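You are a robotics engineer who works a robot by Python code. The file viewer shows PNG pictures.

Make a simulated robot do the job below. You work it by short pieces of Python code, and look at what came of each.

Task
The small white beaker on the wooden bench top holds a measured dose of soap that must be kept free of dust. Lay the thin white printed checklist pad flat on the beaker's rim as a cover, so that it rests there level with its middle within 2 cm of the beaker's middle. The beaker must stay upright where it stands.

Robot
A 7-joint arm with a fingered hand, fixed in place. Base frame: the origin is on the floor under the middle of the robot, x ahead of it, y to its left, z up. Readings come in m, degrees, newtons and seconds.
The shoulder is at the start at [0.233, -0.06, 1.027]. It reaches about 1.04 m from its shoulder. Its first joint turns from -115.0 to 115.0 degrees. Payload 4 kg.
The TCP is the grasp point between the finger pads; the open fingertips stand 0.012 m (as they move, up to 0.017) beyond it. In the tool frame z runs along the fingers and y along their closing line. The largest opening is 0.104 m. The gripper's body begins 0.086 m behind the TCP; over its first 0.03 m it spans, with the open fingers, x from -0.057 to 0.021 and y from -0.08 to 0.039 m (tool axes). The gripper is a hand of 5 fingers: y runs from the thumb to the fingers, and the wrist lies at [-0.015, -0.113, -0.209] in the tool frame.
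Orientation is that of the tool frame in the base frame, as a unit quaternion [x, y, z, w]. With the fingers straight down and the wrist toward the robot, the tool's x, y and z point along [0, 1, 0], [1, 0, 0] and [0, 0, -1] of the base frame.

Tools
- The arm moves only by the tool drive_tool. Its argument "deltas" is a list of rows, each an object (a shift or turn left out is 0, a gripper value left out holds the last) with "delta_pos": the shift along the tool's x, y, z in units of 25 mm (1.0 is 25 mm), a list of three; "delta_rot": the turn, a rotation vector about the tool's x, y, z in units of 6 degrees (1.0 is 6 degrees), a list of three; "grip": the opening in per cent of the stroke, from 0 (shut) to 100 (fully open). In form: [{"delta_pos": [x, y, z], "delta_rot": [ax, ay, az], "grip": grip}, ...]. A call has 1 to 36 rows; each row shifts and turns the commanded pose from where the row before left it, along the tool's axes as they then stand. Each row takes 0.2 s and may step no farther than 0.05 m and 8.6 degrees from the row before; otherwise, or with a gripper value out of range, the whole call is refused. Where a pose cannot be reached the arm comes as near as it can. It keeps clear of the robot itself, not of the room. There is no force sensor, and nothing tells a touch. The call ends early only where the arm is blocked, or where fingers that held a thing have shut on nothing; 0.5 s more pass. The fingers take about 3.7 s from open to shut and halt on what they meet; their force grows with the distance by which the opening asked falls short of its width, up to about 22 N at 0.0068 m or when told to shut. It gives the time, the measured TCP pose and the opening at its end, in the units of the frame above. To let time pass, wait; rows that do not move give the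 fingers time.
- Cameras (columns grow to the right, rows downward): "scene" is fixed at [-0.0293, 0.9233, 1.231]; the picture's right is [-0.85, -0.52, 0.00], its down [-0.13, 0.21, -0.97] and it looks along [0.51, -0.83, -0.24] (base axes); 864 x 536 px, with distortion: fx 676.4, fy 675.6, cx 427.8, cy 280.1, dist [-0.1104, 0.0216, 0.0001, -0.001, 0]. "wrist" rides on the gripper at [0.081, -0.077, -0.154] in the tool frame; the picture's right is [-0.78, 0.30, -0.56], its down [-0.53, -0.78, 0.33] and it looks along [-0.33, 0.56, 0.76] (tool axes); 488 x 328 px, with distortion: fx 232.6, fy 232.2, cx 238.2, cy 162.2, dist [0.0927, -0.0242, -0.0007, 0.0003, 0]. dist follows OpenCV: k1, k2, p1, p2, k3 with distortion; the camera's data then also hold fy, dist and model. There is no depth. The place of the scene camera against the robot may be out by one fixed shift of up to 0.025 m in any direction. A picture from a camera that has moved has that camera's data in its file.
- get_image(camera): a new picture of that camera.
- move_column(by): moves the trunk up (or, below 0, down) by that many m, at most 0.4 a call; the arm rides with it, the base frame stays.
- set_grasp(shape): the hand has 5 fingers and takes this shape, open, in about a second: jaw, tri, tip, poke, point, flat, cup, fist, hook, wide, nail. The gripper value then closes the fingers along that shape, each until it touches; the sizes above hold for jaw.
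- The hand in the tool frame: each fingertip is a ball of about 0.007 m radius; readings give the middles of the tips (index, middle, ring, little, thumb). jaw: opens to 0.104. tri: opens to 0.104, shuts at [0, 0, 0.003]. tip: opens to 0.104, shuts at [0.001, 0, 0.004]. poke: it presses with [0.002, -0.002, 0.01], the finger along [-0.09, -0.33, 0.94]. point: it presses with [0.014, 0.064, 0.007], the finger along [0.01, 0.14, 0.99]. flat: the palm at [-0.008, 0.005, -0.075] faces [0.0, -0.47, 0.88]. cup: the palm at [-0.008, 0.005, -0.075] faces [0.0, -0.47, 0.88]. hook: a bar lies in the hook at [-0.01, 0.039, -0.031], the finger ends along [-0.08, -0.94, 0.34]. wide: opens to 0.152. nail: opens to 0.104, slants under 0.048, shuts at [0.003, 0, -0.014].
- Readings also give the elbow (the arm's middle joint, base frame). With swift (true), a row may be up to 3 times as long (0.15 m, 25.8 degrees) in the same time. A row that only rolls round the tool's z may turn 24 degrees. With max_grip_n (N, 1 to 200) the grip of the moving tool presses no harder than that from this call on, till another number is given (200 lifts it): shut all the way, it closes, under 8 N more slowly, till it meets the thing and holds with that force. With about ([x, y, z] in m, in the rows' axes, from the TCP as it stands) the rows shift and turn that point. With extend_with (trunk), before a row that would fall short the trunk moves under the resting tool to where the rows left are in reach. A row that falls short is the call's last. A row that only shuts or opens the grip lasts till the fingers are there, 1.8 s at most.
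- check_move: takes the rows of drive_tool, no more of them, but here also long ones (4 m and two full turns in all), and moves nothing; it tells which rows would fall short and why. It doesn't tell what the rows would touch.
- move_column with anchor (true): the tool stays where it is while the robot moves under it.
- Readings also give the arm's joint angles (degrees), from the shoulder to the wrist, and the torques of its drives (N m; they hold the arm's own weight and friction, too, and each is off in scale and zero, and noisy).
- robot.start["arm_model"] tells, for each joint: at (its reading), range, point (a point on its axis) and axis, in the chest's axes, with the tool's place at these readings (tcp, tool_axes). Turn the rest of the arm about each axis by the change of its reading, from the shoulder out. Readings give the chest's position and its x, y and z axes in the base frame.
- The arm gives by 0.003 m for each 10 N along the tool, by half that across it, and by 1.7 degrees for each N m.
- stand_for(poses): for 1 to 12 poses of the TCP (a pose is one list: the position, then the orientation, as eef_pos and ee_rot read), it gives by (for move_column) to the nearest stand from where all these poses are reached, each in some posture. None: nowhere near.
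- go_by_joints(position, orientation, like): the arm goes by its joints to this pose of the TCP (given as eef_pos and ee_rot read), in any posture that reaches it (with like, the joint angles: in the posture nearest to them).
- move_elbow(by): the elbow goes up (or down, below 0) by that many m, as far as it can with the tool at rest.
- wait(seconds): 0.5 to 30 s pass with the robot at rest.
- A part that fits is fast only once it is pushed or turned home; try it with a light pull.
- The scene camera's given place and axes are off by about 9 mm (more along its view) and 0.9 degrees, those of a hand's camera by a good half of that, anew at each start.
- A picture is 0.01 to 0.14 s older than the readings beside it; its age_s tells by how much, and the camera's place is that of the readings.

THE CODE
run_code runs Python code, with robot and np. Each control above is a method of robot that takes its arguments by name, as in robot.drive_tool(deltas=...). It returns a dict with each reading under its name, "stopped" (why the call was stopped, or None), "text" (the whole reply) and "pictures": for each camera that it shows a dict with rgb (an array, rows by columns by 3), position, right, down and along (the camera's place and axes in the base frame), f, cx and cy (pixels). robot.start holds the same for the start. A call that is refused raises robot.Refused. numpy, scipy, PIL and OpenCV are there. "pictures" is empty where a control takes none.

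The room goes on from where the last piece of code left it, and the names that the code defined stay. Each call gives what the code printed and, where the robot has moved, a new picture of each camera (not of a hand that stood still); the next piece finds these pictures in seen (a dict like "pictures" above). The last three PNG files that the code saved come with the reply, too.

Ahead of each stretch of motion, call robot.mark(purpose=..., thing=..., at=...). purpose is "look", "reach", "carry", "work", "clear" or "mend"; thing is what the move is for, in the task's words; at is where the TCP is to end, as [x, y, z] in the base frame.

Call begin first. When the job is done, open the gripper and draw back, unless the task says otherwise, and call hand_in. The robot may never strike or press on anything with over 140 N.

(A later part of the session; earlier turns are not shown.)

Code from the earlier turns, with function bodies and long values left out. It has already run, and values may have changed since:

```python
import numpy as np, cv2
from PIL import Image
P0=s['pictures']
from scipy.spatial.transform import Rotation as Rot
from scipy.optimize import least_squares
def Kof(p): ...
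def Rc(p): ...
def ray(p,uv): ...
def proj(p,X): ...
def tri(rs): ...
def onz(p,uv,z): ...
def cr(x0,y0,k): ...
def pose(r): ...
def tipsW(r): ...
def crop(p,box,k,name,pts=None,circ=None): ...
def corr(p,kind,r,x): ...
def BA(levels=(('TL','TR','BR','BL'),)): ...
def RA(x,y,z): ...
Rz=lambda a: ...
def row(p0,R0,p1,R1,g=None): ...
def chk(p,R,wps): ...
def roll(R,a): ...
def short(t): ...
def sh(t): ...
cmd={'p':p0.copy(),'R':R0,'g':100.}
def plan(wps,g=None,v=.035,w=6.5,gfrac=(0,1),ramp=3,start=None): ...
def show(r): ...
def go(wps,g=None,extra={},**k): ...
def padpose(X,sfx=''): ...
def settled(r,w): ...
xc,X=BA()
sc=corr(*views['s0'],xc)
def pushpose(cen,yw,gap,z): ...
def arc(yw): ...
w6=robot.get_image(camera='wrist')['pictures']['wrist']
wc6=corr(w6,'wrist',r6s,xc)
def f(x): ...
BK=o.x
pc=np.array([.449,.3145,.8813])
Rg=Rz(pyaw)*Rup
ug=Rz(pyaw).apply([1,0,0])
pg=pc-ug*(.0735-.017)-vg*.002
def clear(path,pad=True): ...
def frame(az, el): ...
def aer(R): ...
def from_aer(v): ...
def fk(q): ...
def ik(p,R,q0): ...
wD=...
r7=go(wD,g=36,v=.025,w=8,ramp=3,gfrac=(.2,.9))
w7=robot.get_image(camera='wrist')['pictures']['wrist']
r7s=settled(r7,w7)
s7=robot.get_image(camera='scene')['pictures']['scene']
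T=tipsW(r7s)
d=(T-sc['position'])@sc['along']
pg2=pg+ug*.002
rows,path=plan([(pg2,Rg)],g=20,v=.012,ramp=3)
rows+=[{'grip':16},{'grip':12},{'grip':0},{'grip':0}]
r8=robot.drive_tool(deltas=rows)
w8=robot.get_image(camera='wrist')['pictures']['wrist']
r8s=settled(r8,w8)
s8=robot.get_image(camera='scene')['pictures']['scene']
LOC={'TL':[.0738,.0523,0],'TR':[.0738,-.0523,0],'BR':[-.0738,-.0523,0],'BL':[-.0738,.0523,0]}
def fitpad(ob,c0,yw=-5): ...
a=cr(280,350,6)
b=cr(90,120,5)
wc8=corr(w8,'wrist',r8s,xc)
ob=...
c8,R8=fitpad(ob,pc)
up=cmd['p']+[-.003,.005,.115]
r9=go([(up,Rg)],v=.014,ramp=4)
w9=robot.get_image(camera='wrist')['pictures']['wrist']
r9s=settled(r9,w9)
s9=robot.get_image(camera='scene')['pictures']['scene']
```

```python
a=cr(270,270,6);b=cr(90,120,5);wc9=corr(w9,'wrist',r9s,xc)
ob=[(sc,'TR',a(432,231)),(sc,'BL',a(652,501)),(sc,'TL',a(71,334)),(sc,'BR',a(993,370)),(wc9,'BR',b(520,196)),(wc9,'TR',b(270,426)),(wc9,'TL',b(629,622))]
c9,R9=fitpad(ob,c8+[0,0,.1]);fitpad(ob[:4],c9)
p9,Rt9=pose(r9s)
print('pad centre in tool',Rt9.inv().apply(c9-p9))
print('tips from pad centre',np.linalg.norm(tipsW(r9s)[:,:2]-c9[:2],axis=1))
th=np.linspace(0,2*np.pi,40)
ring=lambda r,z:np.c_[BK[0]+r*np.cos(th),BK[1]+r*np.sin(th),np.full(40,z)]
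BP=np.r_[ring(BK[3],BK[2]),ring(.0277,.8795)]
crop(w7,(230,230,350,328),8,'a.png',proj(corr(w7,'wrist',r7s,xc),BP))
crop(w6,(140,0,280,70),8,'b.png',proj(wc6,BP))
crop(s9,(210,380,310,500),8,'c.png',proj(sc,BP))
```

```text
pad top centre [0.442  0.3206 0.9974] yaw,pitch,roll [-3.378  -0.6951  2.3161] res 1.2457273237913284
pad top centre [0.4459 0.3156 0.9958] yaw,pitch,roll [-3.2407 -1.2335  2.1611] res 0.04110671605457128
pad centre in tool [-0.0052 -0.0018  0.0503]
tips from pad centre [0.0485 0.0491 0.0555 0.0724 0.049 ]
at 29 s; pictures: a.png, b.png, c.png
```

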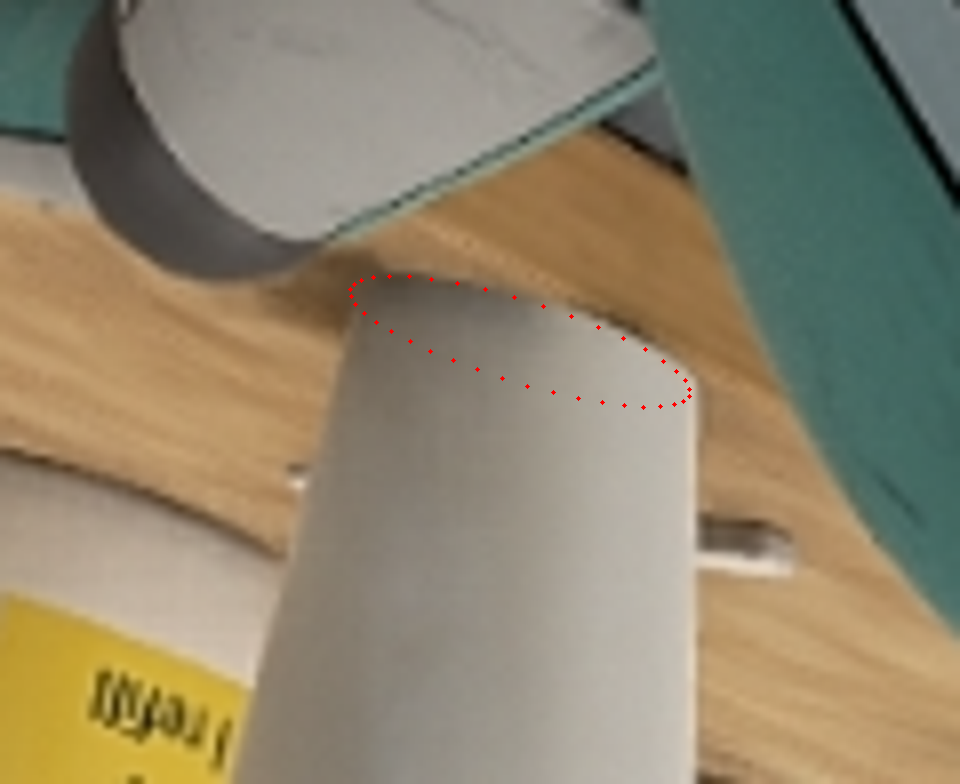

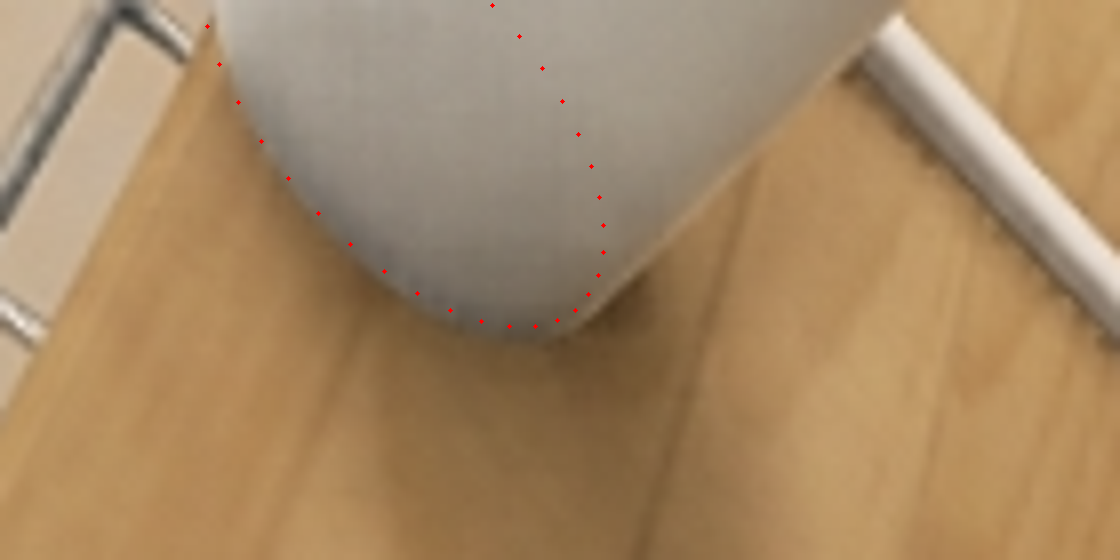

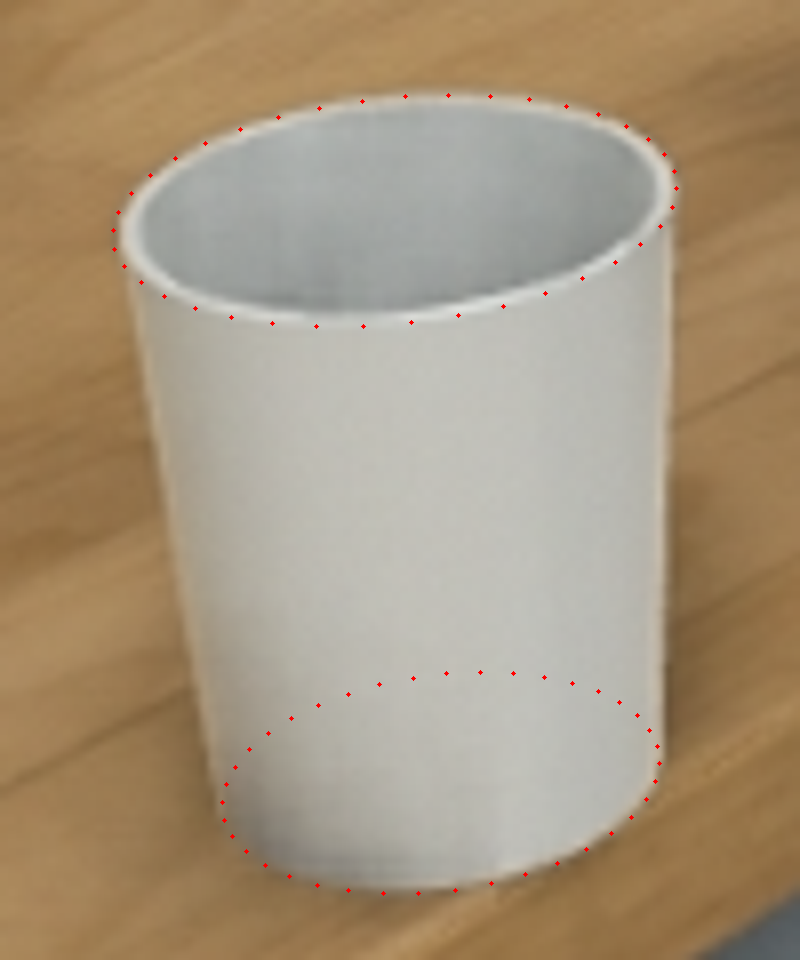

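```python
cm=np.array([.443,.3192,.997]);Rm=Rot.from_euler('ZYX',[-3.3,-.8,2.25],degrees=True)
Rcor=Rz(-4)*Rm.inv()
Rpl=Rcor*cmd['R'];off=Rcor.apply(cm-cmd['p'])
goal=np.array([BK[0]-.005,BK[1],BK[2]+.004])
ppl=goal-off;print(ppl)
print(short(chk(cmd['p'],cmd['R'],[(ppl+[0,0,.012],Rpl),(ppl,Rpl),(ppl+[-.06,.004,0],Rpl),(ppl+[-.11,.01,.02],Rpl)])))
robot.mark(purpose='carry',thing='checklist pad',at=[float(v) for v in ppl])
r10=go([(ppl+[0,-.035,.031],Rpl),(ppl+[0,0,.011],Rpl)],v=.016,ramp=4)
w10=robot.get_image(camera='wrist')['pictures']['wrist'];r10s=settled(r10,w10);print(tipsW(r10s))
s10=robot.get_image(camera='scene')['pictures']['scene']
crop(s10,(170,340,390,510),6,'a.png')
crop(w10,(90,90,330,270),5,'b.png')
```

```text
[0.3883 0.4819 0.9624]
every row is in reach
14 rows
stopped None t 32.4 pos [0.3862 0.4815 0.9743] err [-0.0021 -0.0004  0.0009] roterr [ 0.0053  0.2336 -0.136 ] w 0.0044
tips [[0.0088, 0.0066, 0.0031], [-0.0092, 0.0076, 0.0019], [-0.0281, 0.0078, 0.001], [-0.0418, 0.0076, -0.0132], [0.0009, -0.0058, 0.0018]]
q [-64.6, 46.9, 45.1, 98.2, -75.5, 93.3, -38.1] tau [-2.66, -25.67, 7.57, -5.94, -0.76, 0.54, 0.03] elbow [0.3478, 0.2479, 1.2964] chest [0.2347, 0.0017, 1.0259]
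[[0.3895 0.4706 0.9681]
 [0.3899 0.4886 0.9663]
 [0.3908 0.5074 0.9654]
 [0.3779 0.5224 0.9652]
 [0.3892 0.4791 0.9802]]
at 32 s; pictures: scene, wrist, a.png, b.png
```

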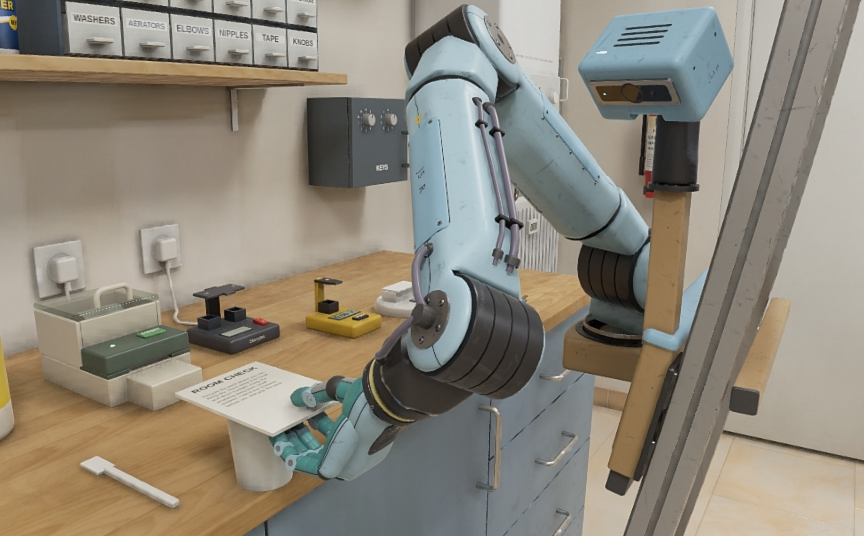

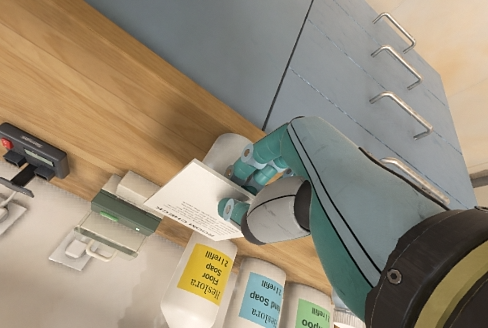

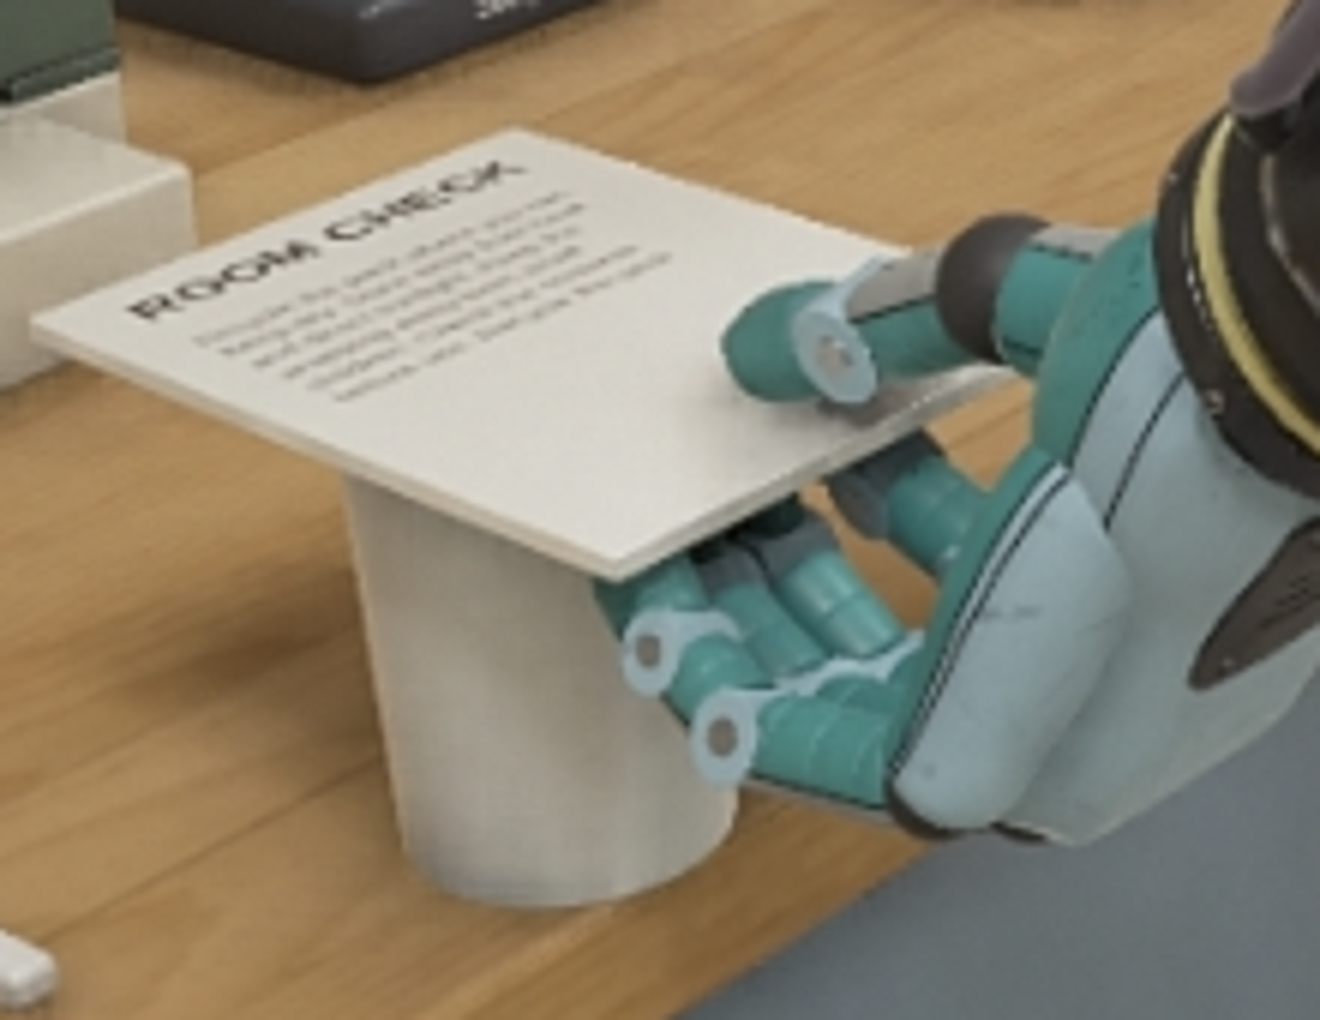

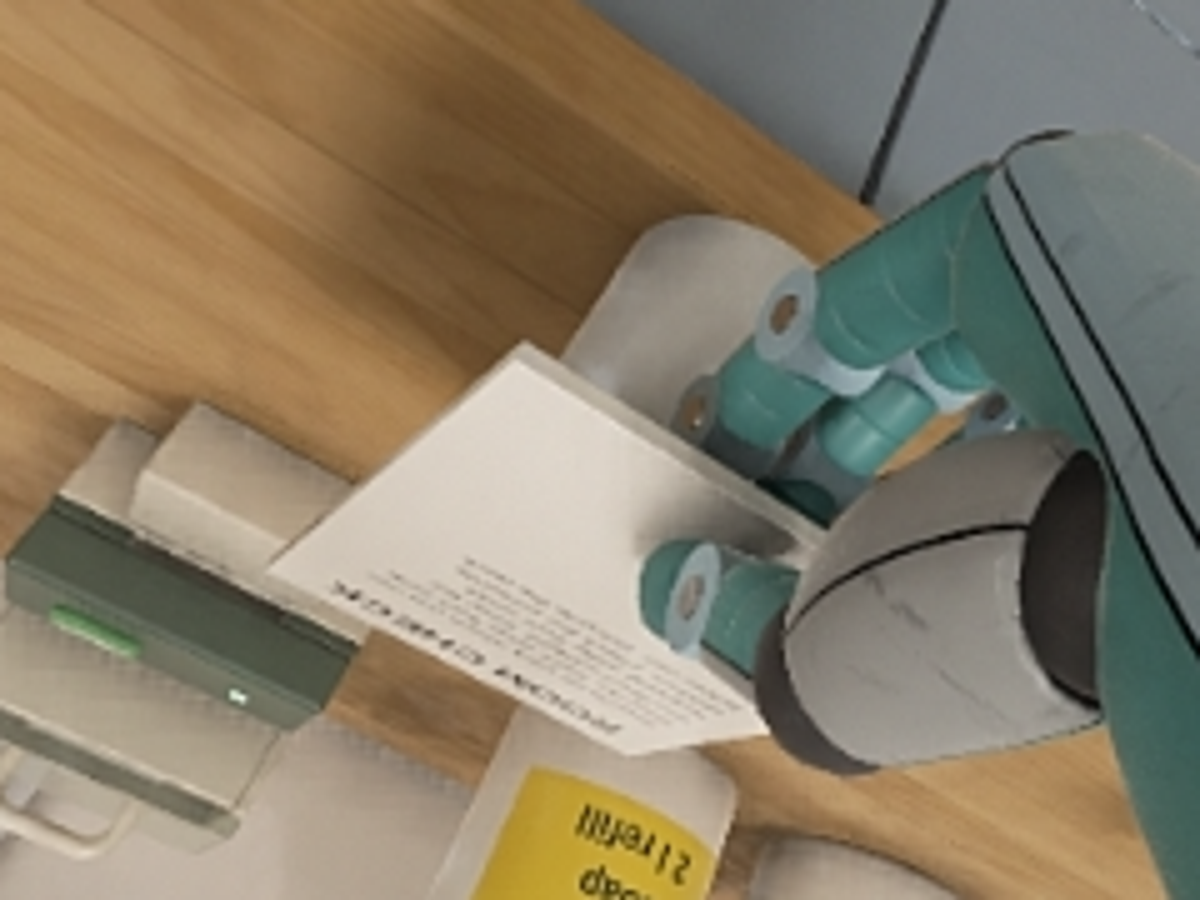

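```python
a=cr(170,340,6);b=cr(90,90,5);wc10=corr(w10,'wrist',r10s,xc)
ob=[(sc,'TR',a(512,126)),(sc,'BL',a(616,560)),(sc,'TL',a(29,319)),(wc10,'BR',b(516,356)),(wc10,'TR',b(271,572)),(wc10,'TL',b(630,756))]
c10,R10=fitpad(ob,goal)
print('offset',c10-BK[:3],'tips from beaker axis',np.linalg.norm(tipsW(r10s)[:,:2]-BK[:2],axis=1))
crop(w10,(170,110,290,230),8,'a.png',proj(wc10,BP))
```

```text
pad top centre [0.437  0.4799 0.9753] yaw,pitch,roll [-4.2947  1.1995 -1.3132] res 2.094133288449484
offset [-0.0078  0.0012  0.0152] tips from beaker axis [0.0559 0.0558 0.0612 0.0799 0.0557]
at 32 s; pictures: a.png
```

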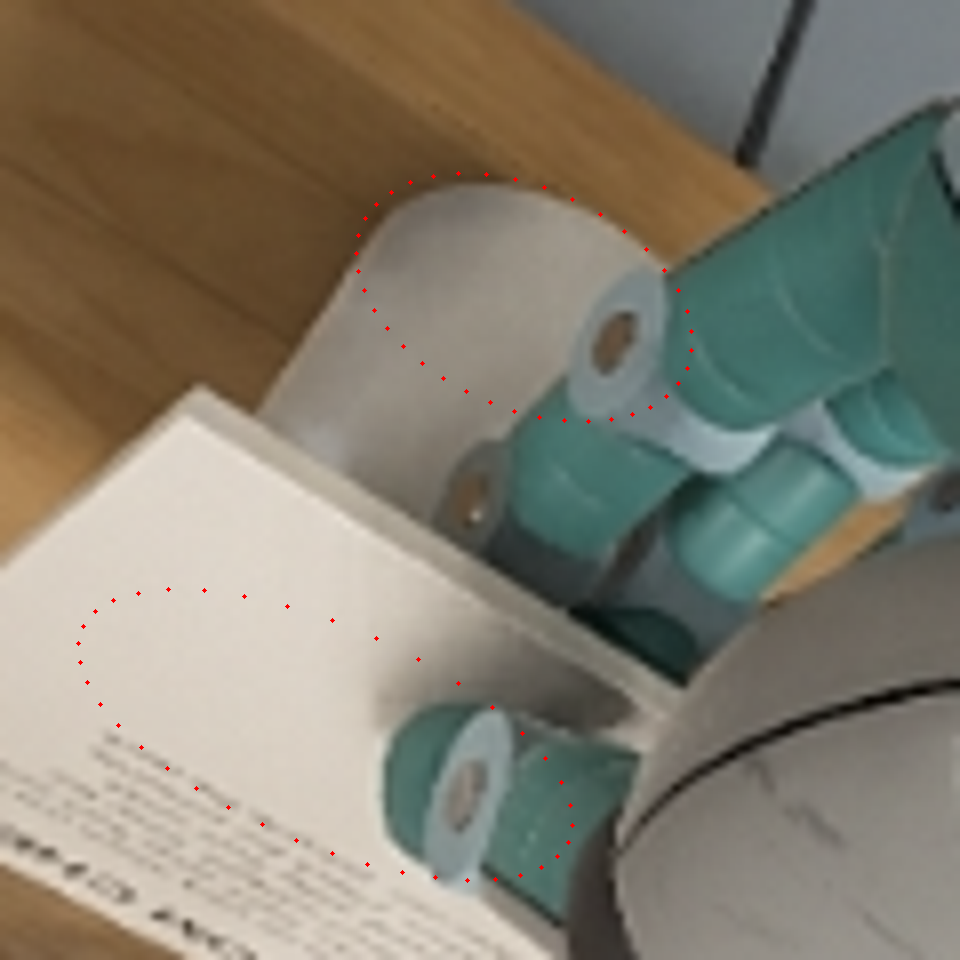

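```python
Rfin=Rot.from_euler('xy',[.8,-.8],degrees=True)*cmd['R']
pfin=cmd['p']+[.0035,-.0005,-.0118]
robot.mark(purpose='carry',thing='checklist pad',at=[float(v) for v in pfin])
r11=go([(pfin,Rfin)],v=.003,ramp=2)
w11=robot.get_image(camera='wrist')['pictures']['wrist'];r11s=settled(r11,w11);print(tipsW(r11s))
s11=robot.get_image(camera='scene')['pictures']['scene']
crop(s11,(170,340,390,510),6,'a.png')
crop(w11,(90,90,330,270),5,'b.png')
```

```text
6 rows
stopped None t 34.1 pos [0.3891 0.4817 0.9619] err [-0.0027  0.0003  0.0003] roterr [-0.2101  0.0329 -0.074 ] w 0.0047
tips [[0.0045, 0.0081, 0.0025], [-0.0105, 0.0084, 0.0023], [-0.0282, 0.007, 0.0009], [-0.0418, 0.0076, -0.0132], [0.0001, -0.0055, 0.0001]]
q [-65.0, 47.8, 43.9, 98.9, -76.9, 92.7, -36.2] tau [-2.38, -25.0, 6.95, -4.92, -0.65, 0.4, 0.12] elbow [0.3483, 0.2554, 1.2909] chest [0.2346, 0.0017, 1.0259]
[[0.3928 0.4738 0.9541]
 [0.394  0.4888 0.9534]
 [0.3943 0.5065 0.9543]
 [0.3816 0.5214 0.9533]
 [0.3909 0.4788 0.9676]]
at 34 s; pictures: scene, wrist, a.png, b.png
```

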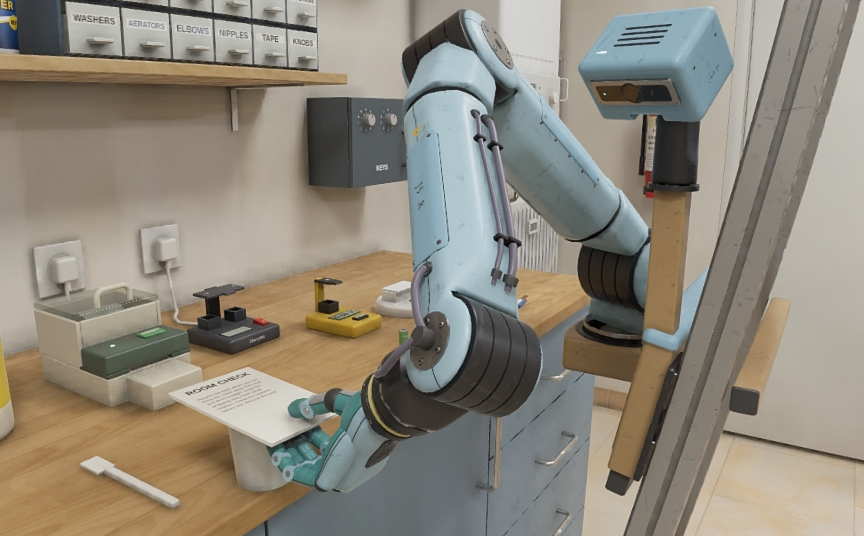

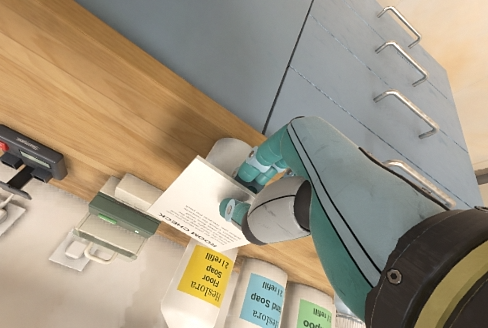

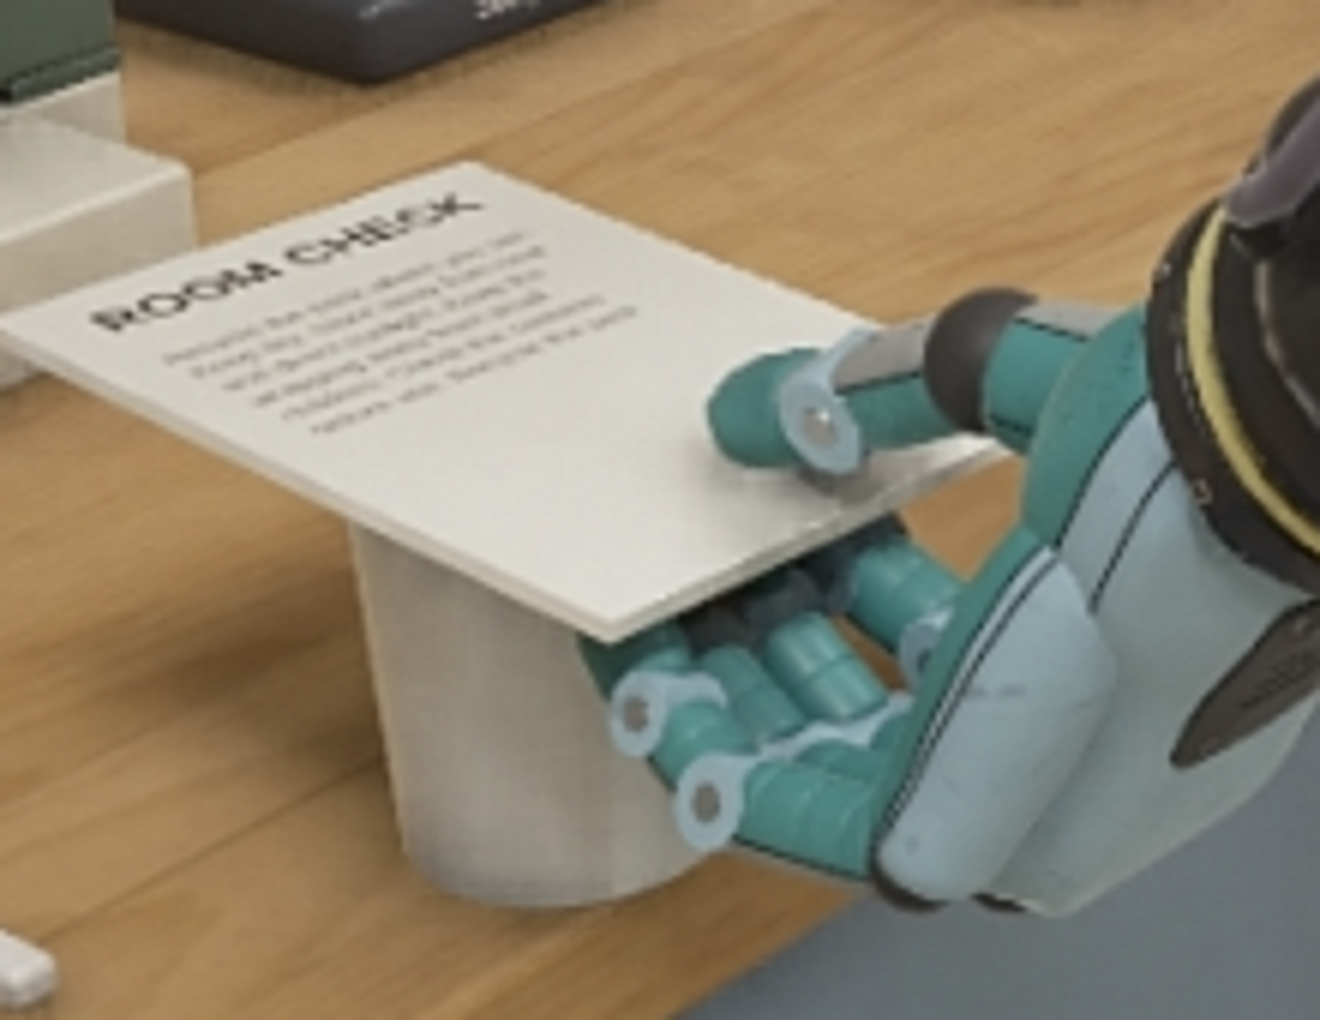

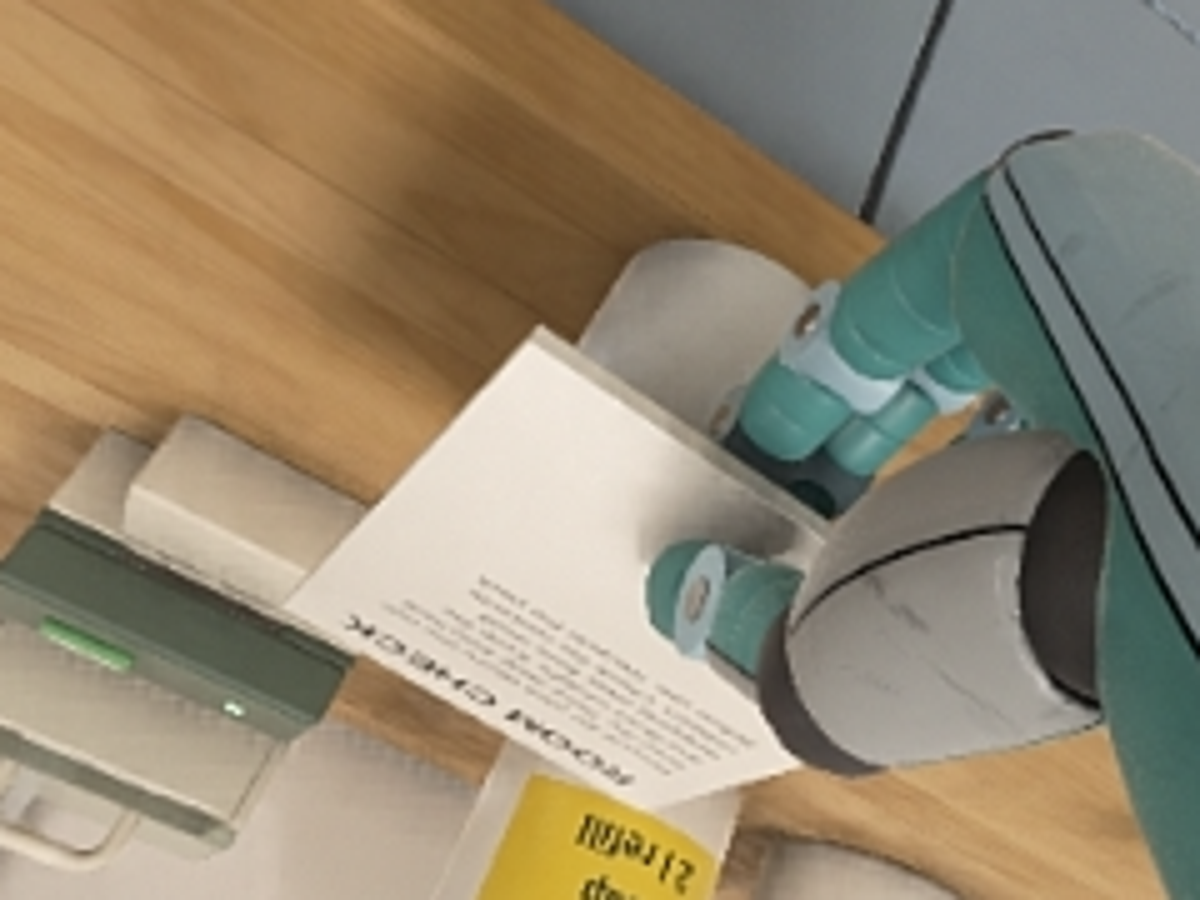

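```python
wc11=corr(w11,'wrist',r11s,xc)
ob=[(sc,'TR',a(465,159)),(sc,'BL',a(610,623)),(sc,'TL',a(-12,323)),(wc11,'BR',b(531,339)),(wc11,'TR',b(286,606)),(wc11,'TL',b(645,812))]
c11,R11=fitpad(ob,goal);print('offset',c11-BK[:3])
if np.linalg.norm((c11-BK[:3])[:2])<.01 and c11[2]-BK[2]<.009:
    back=cmd['p']-ug*.10
    robot.mark(purpose='clear',thing='checklist pad',at=[float(v) for v in back])
    rows=[{'grip':g} for g in(6,12,20,30)]+[{'grip':30}]
    cmd['g']=30
    r2_,path=plan([(back,cmd['R'])],g=70,gfrac=(.35,1),v=.014,ramp=4)
    rows+=r2_
    t=robot.check_move(deltas=rows)['text'];print(short(t))
    if t.startswith('every'):
        r12=robot.drive_tool(deltas=rows);cmd['p'],cmd['R']=path[-1];cmd['g']=70;show(r12)
        w12=robot.get_image(camera='wrist')['pictures']['wrist'];r12s=settled(r12,w12)
        s12=robot.get_image(camera='scene')['pictures']['scene']
        crop(s12,(160,340,380,510),6,'a.png')
        crop(w12,(120,120,320,290),6,'b.png')
```

```text
pad top centre [0.4414 0.483  0.9667] yaw,pitch,roll [-1.8387 -3.5185  3.0004] res 2.0510922273252845
offset [-0.0034  0.0043  0.0066]
every row is in reach
stopped None t 38.9 pos [0.29   0.4888 0.9617] err [-0.0022 -0.0006  0.0001] roterr [-0.1494  0.0868 -0.1293] w 0.0709
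tips [[0.0063, 0.0444, 0.0045], [-0.0113, 0.0433, 0.004], [-0.0283, 0.043, 0.0011], [-0.0408, 0.0438, -0.0133], [-0.0007, -0.045, 0.0027]]
q [-75.0, 51.0, 45.3, 93.5, -72.4, 99.4, -32.0] tau [-3.02, -26.21, 7.06, -5.41, -0.58, 0.79, -0.1] elbow [0.2965, 0.2834, 1.2688] chest [0.2347, 0.0017, 1.0254]
at 39 s; pictures: scene, wrist, a.png, b.png
```

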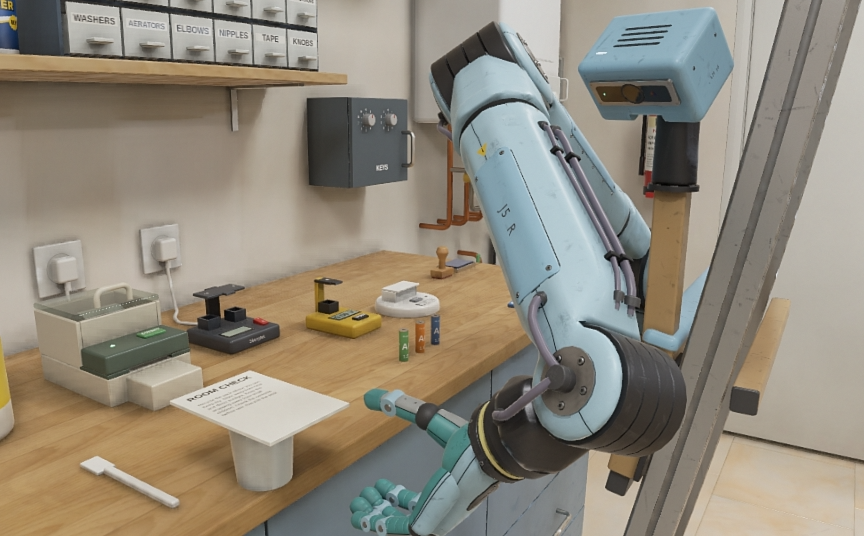

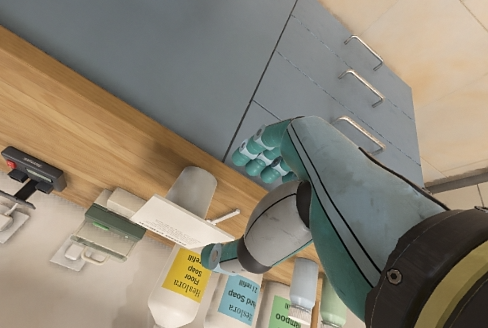

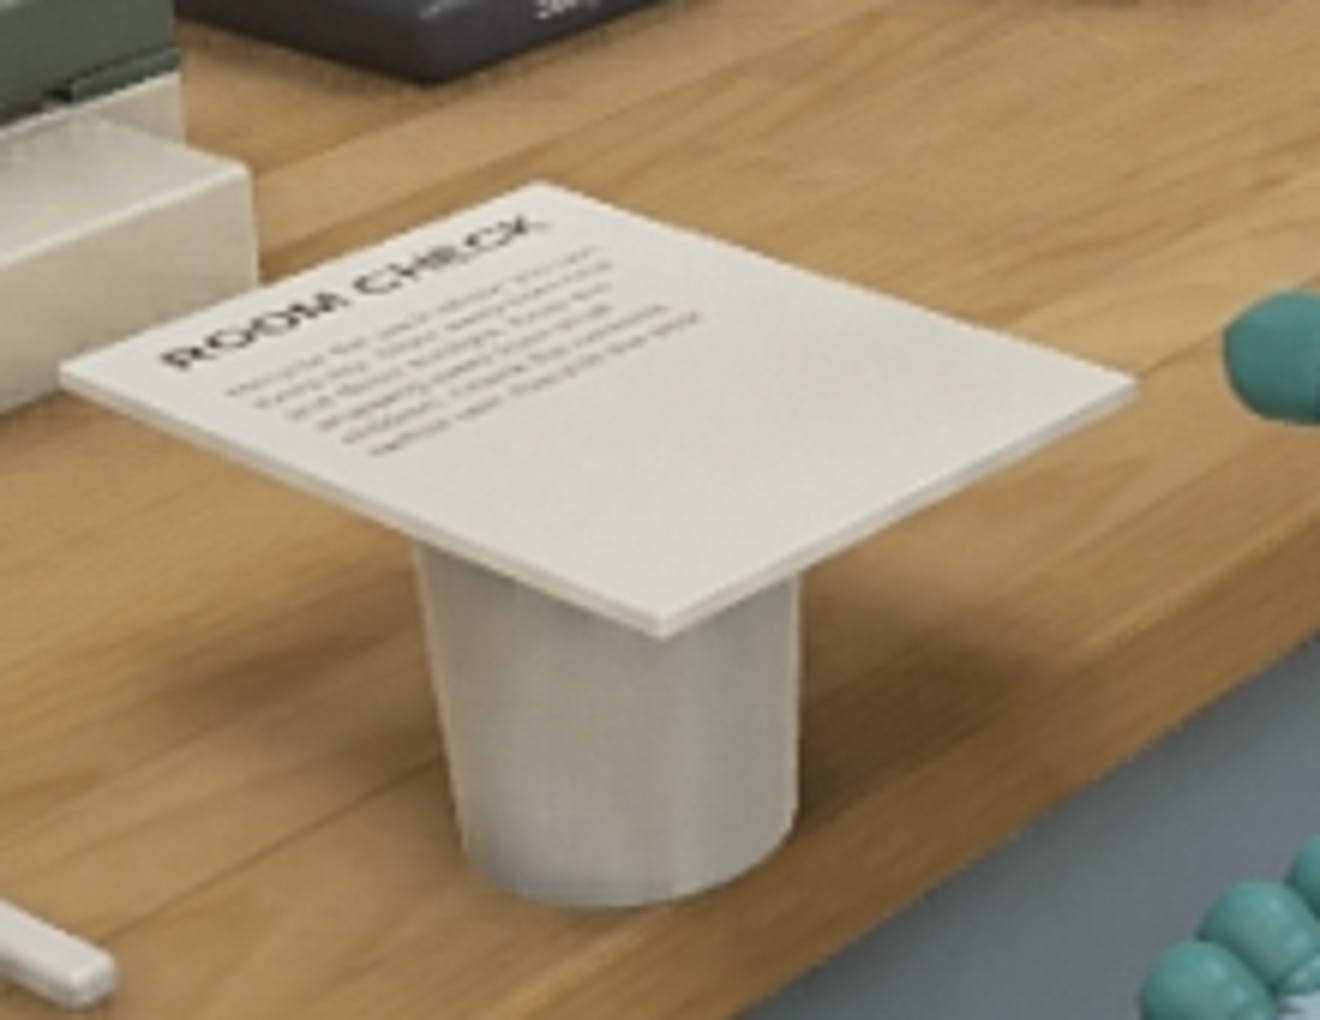

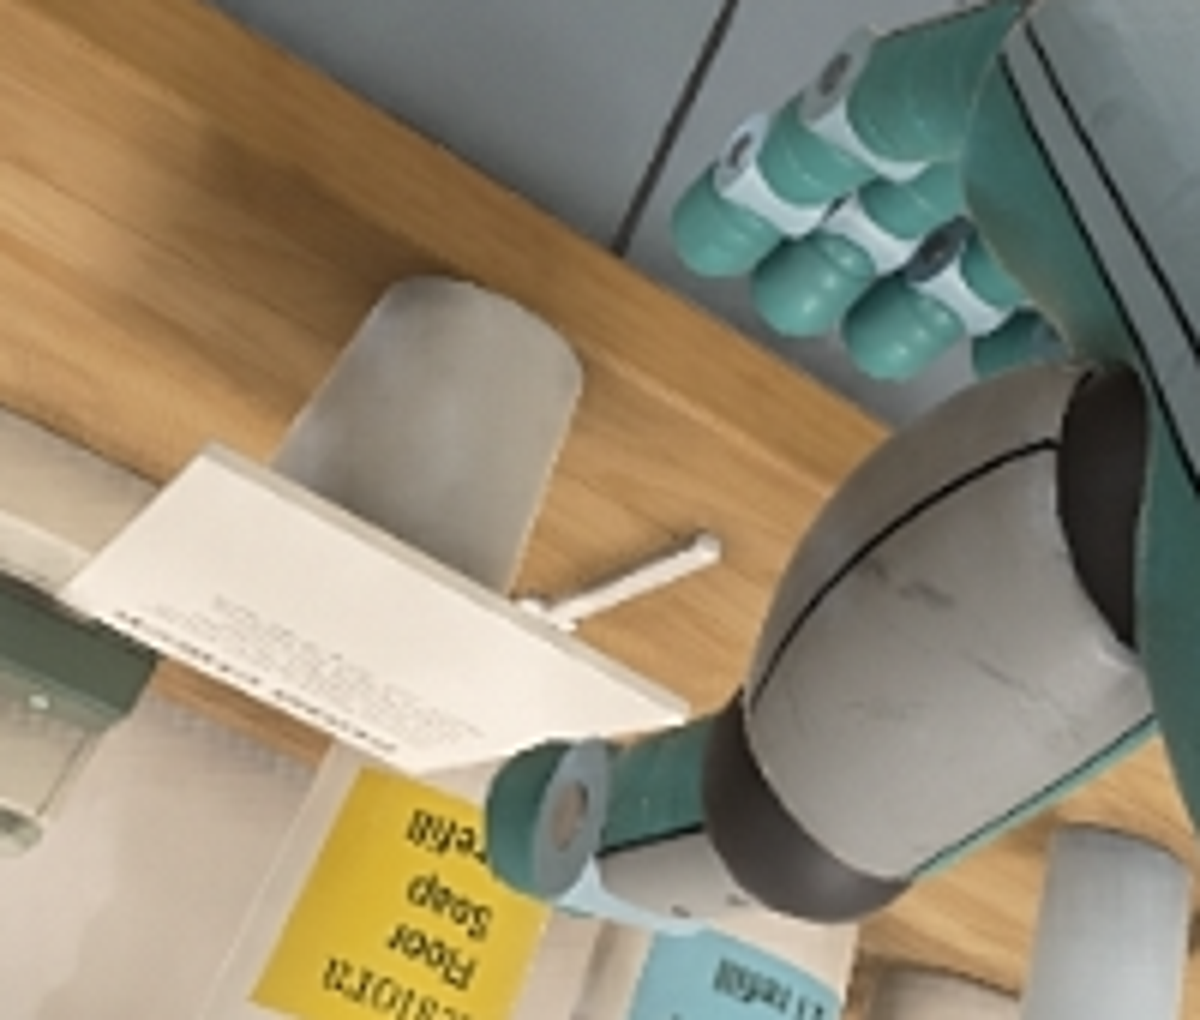

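```python
a=cr(160,340,6);b=cr(120,120,6);wc12=corr(w12,'wrist',r12s,xc)
ob=[(sc,'TR',a(537,179)),(sc,'BL',a(663,620)),(sc,'TL',a(59,367)),(sc,'BR',a(1140,381)),(wc12,'BR',b(202,455)),(wc12,'TR',b(55,597)),(wc12,'TL',b(415,777)),(wc12,'BL',b(686,721))]
c12,R12=fitpad(ob,goal);print('offset',c12-BK[:3])
c12,R12=fitpad(ob[:4],goal);print('offset scene only',c12-BK[:3])
d=np.abs(cv2.GaussianBlur(s12['rgb'].astype(np.float32),(3,3),0)-cv2.GaussianBlur(P0['scene']['rgb'].astype(np.float32),(3,3),0))
Image.fromarray(np.clip(d*4,0,255).astype(np.uint8)).save('a.png')
```

```text
pad top centre [0.4429 0.4811 0.964 ] yaw,pitch,roll [-2.6776 -0.2233  0.3158] res 1.5977829878361263
offset [-0.0019  0.0025  0.0038]
pad top centre [0.4443 0.4796 0.9642] yaw,pitch,roll [-2.5607 -0.5517  0.0773] res 0.2728223310052158
offset scene only [-0.0005  0.001   0.004 ]
at 39 s; pictures: a.png
```

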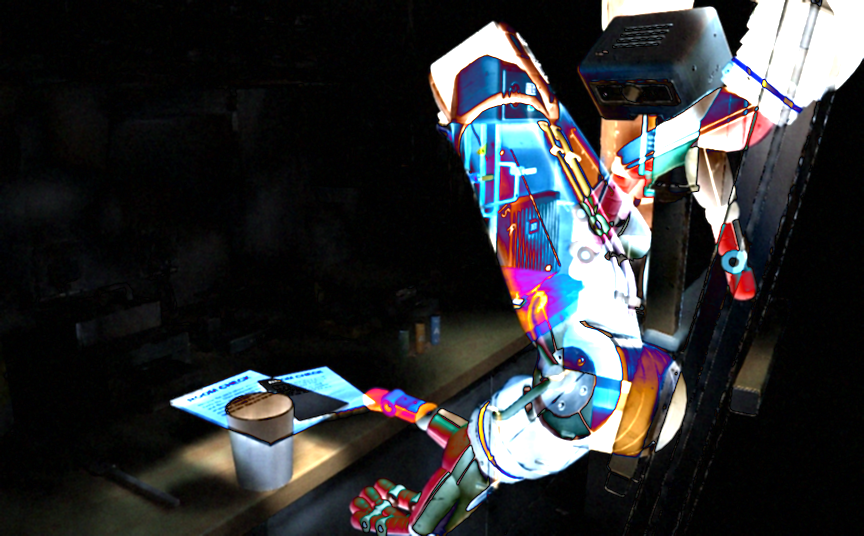

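Request:
hand_in()

```text
Handed in.
```

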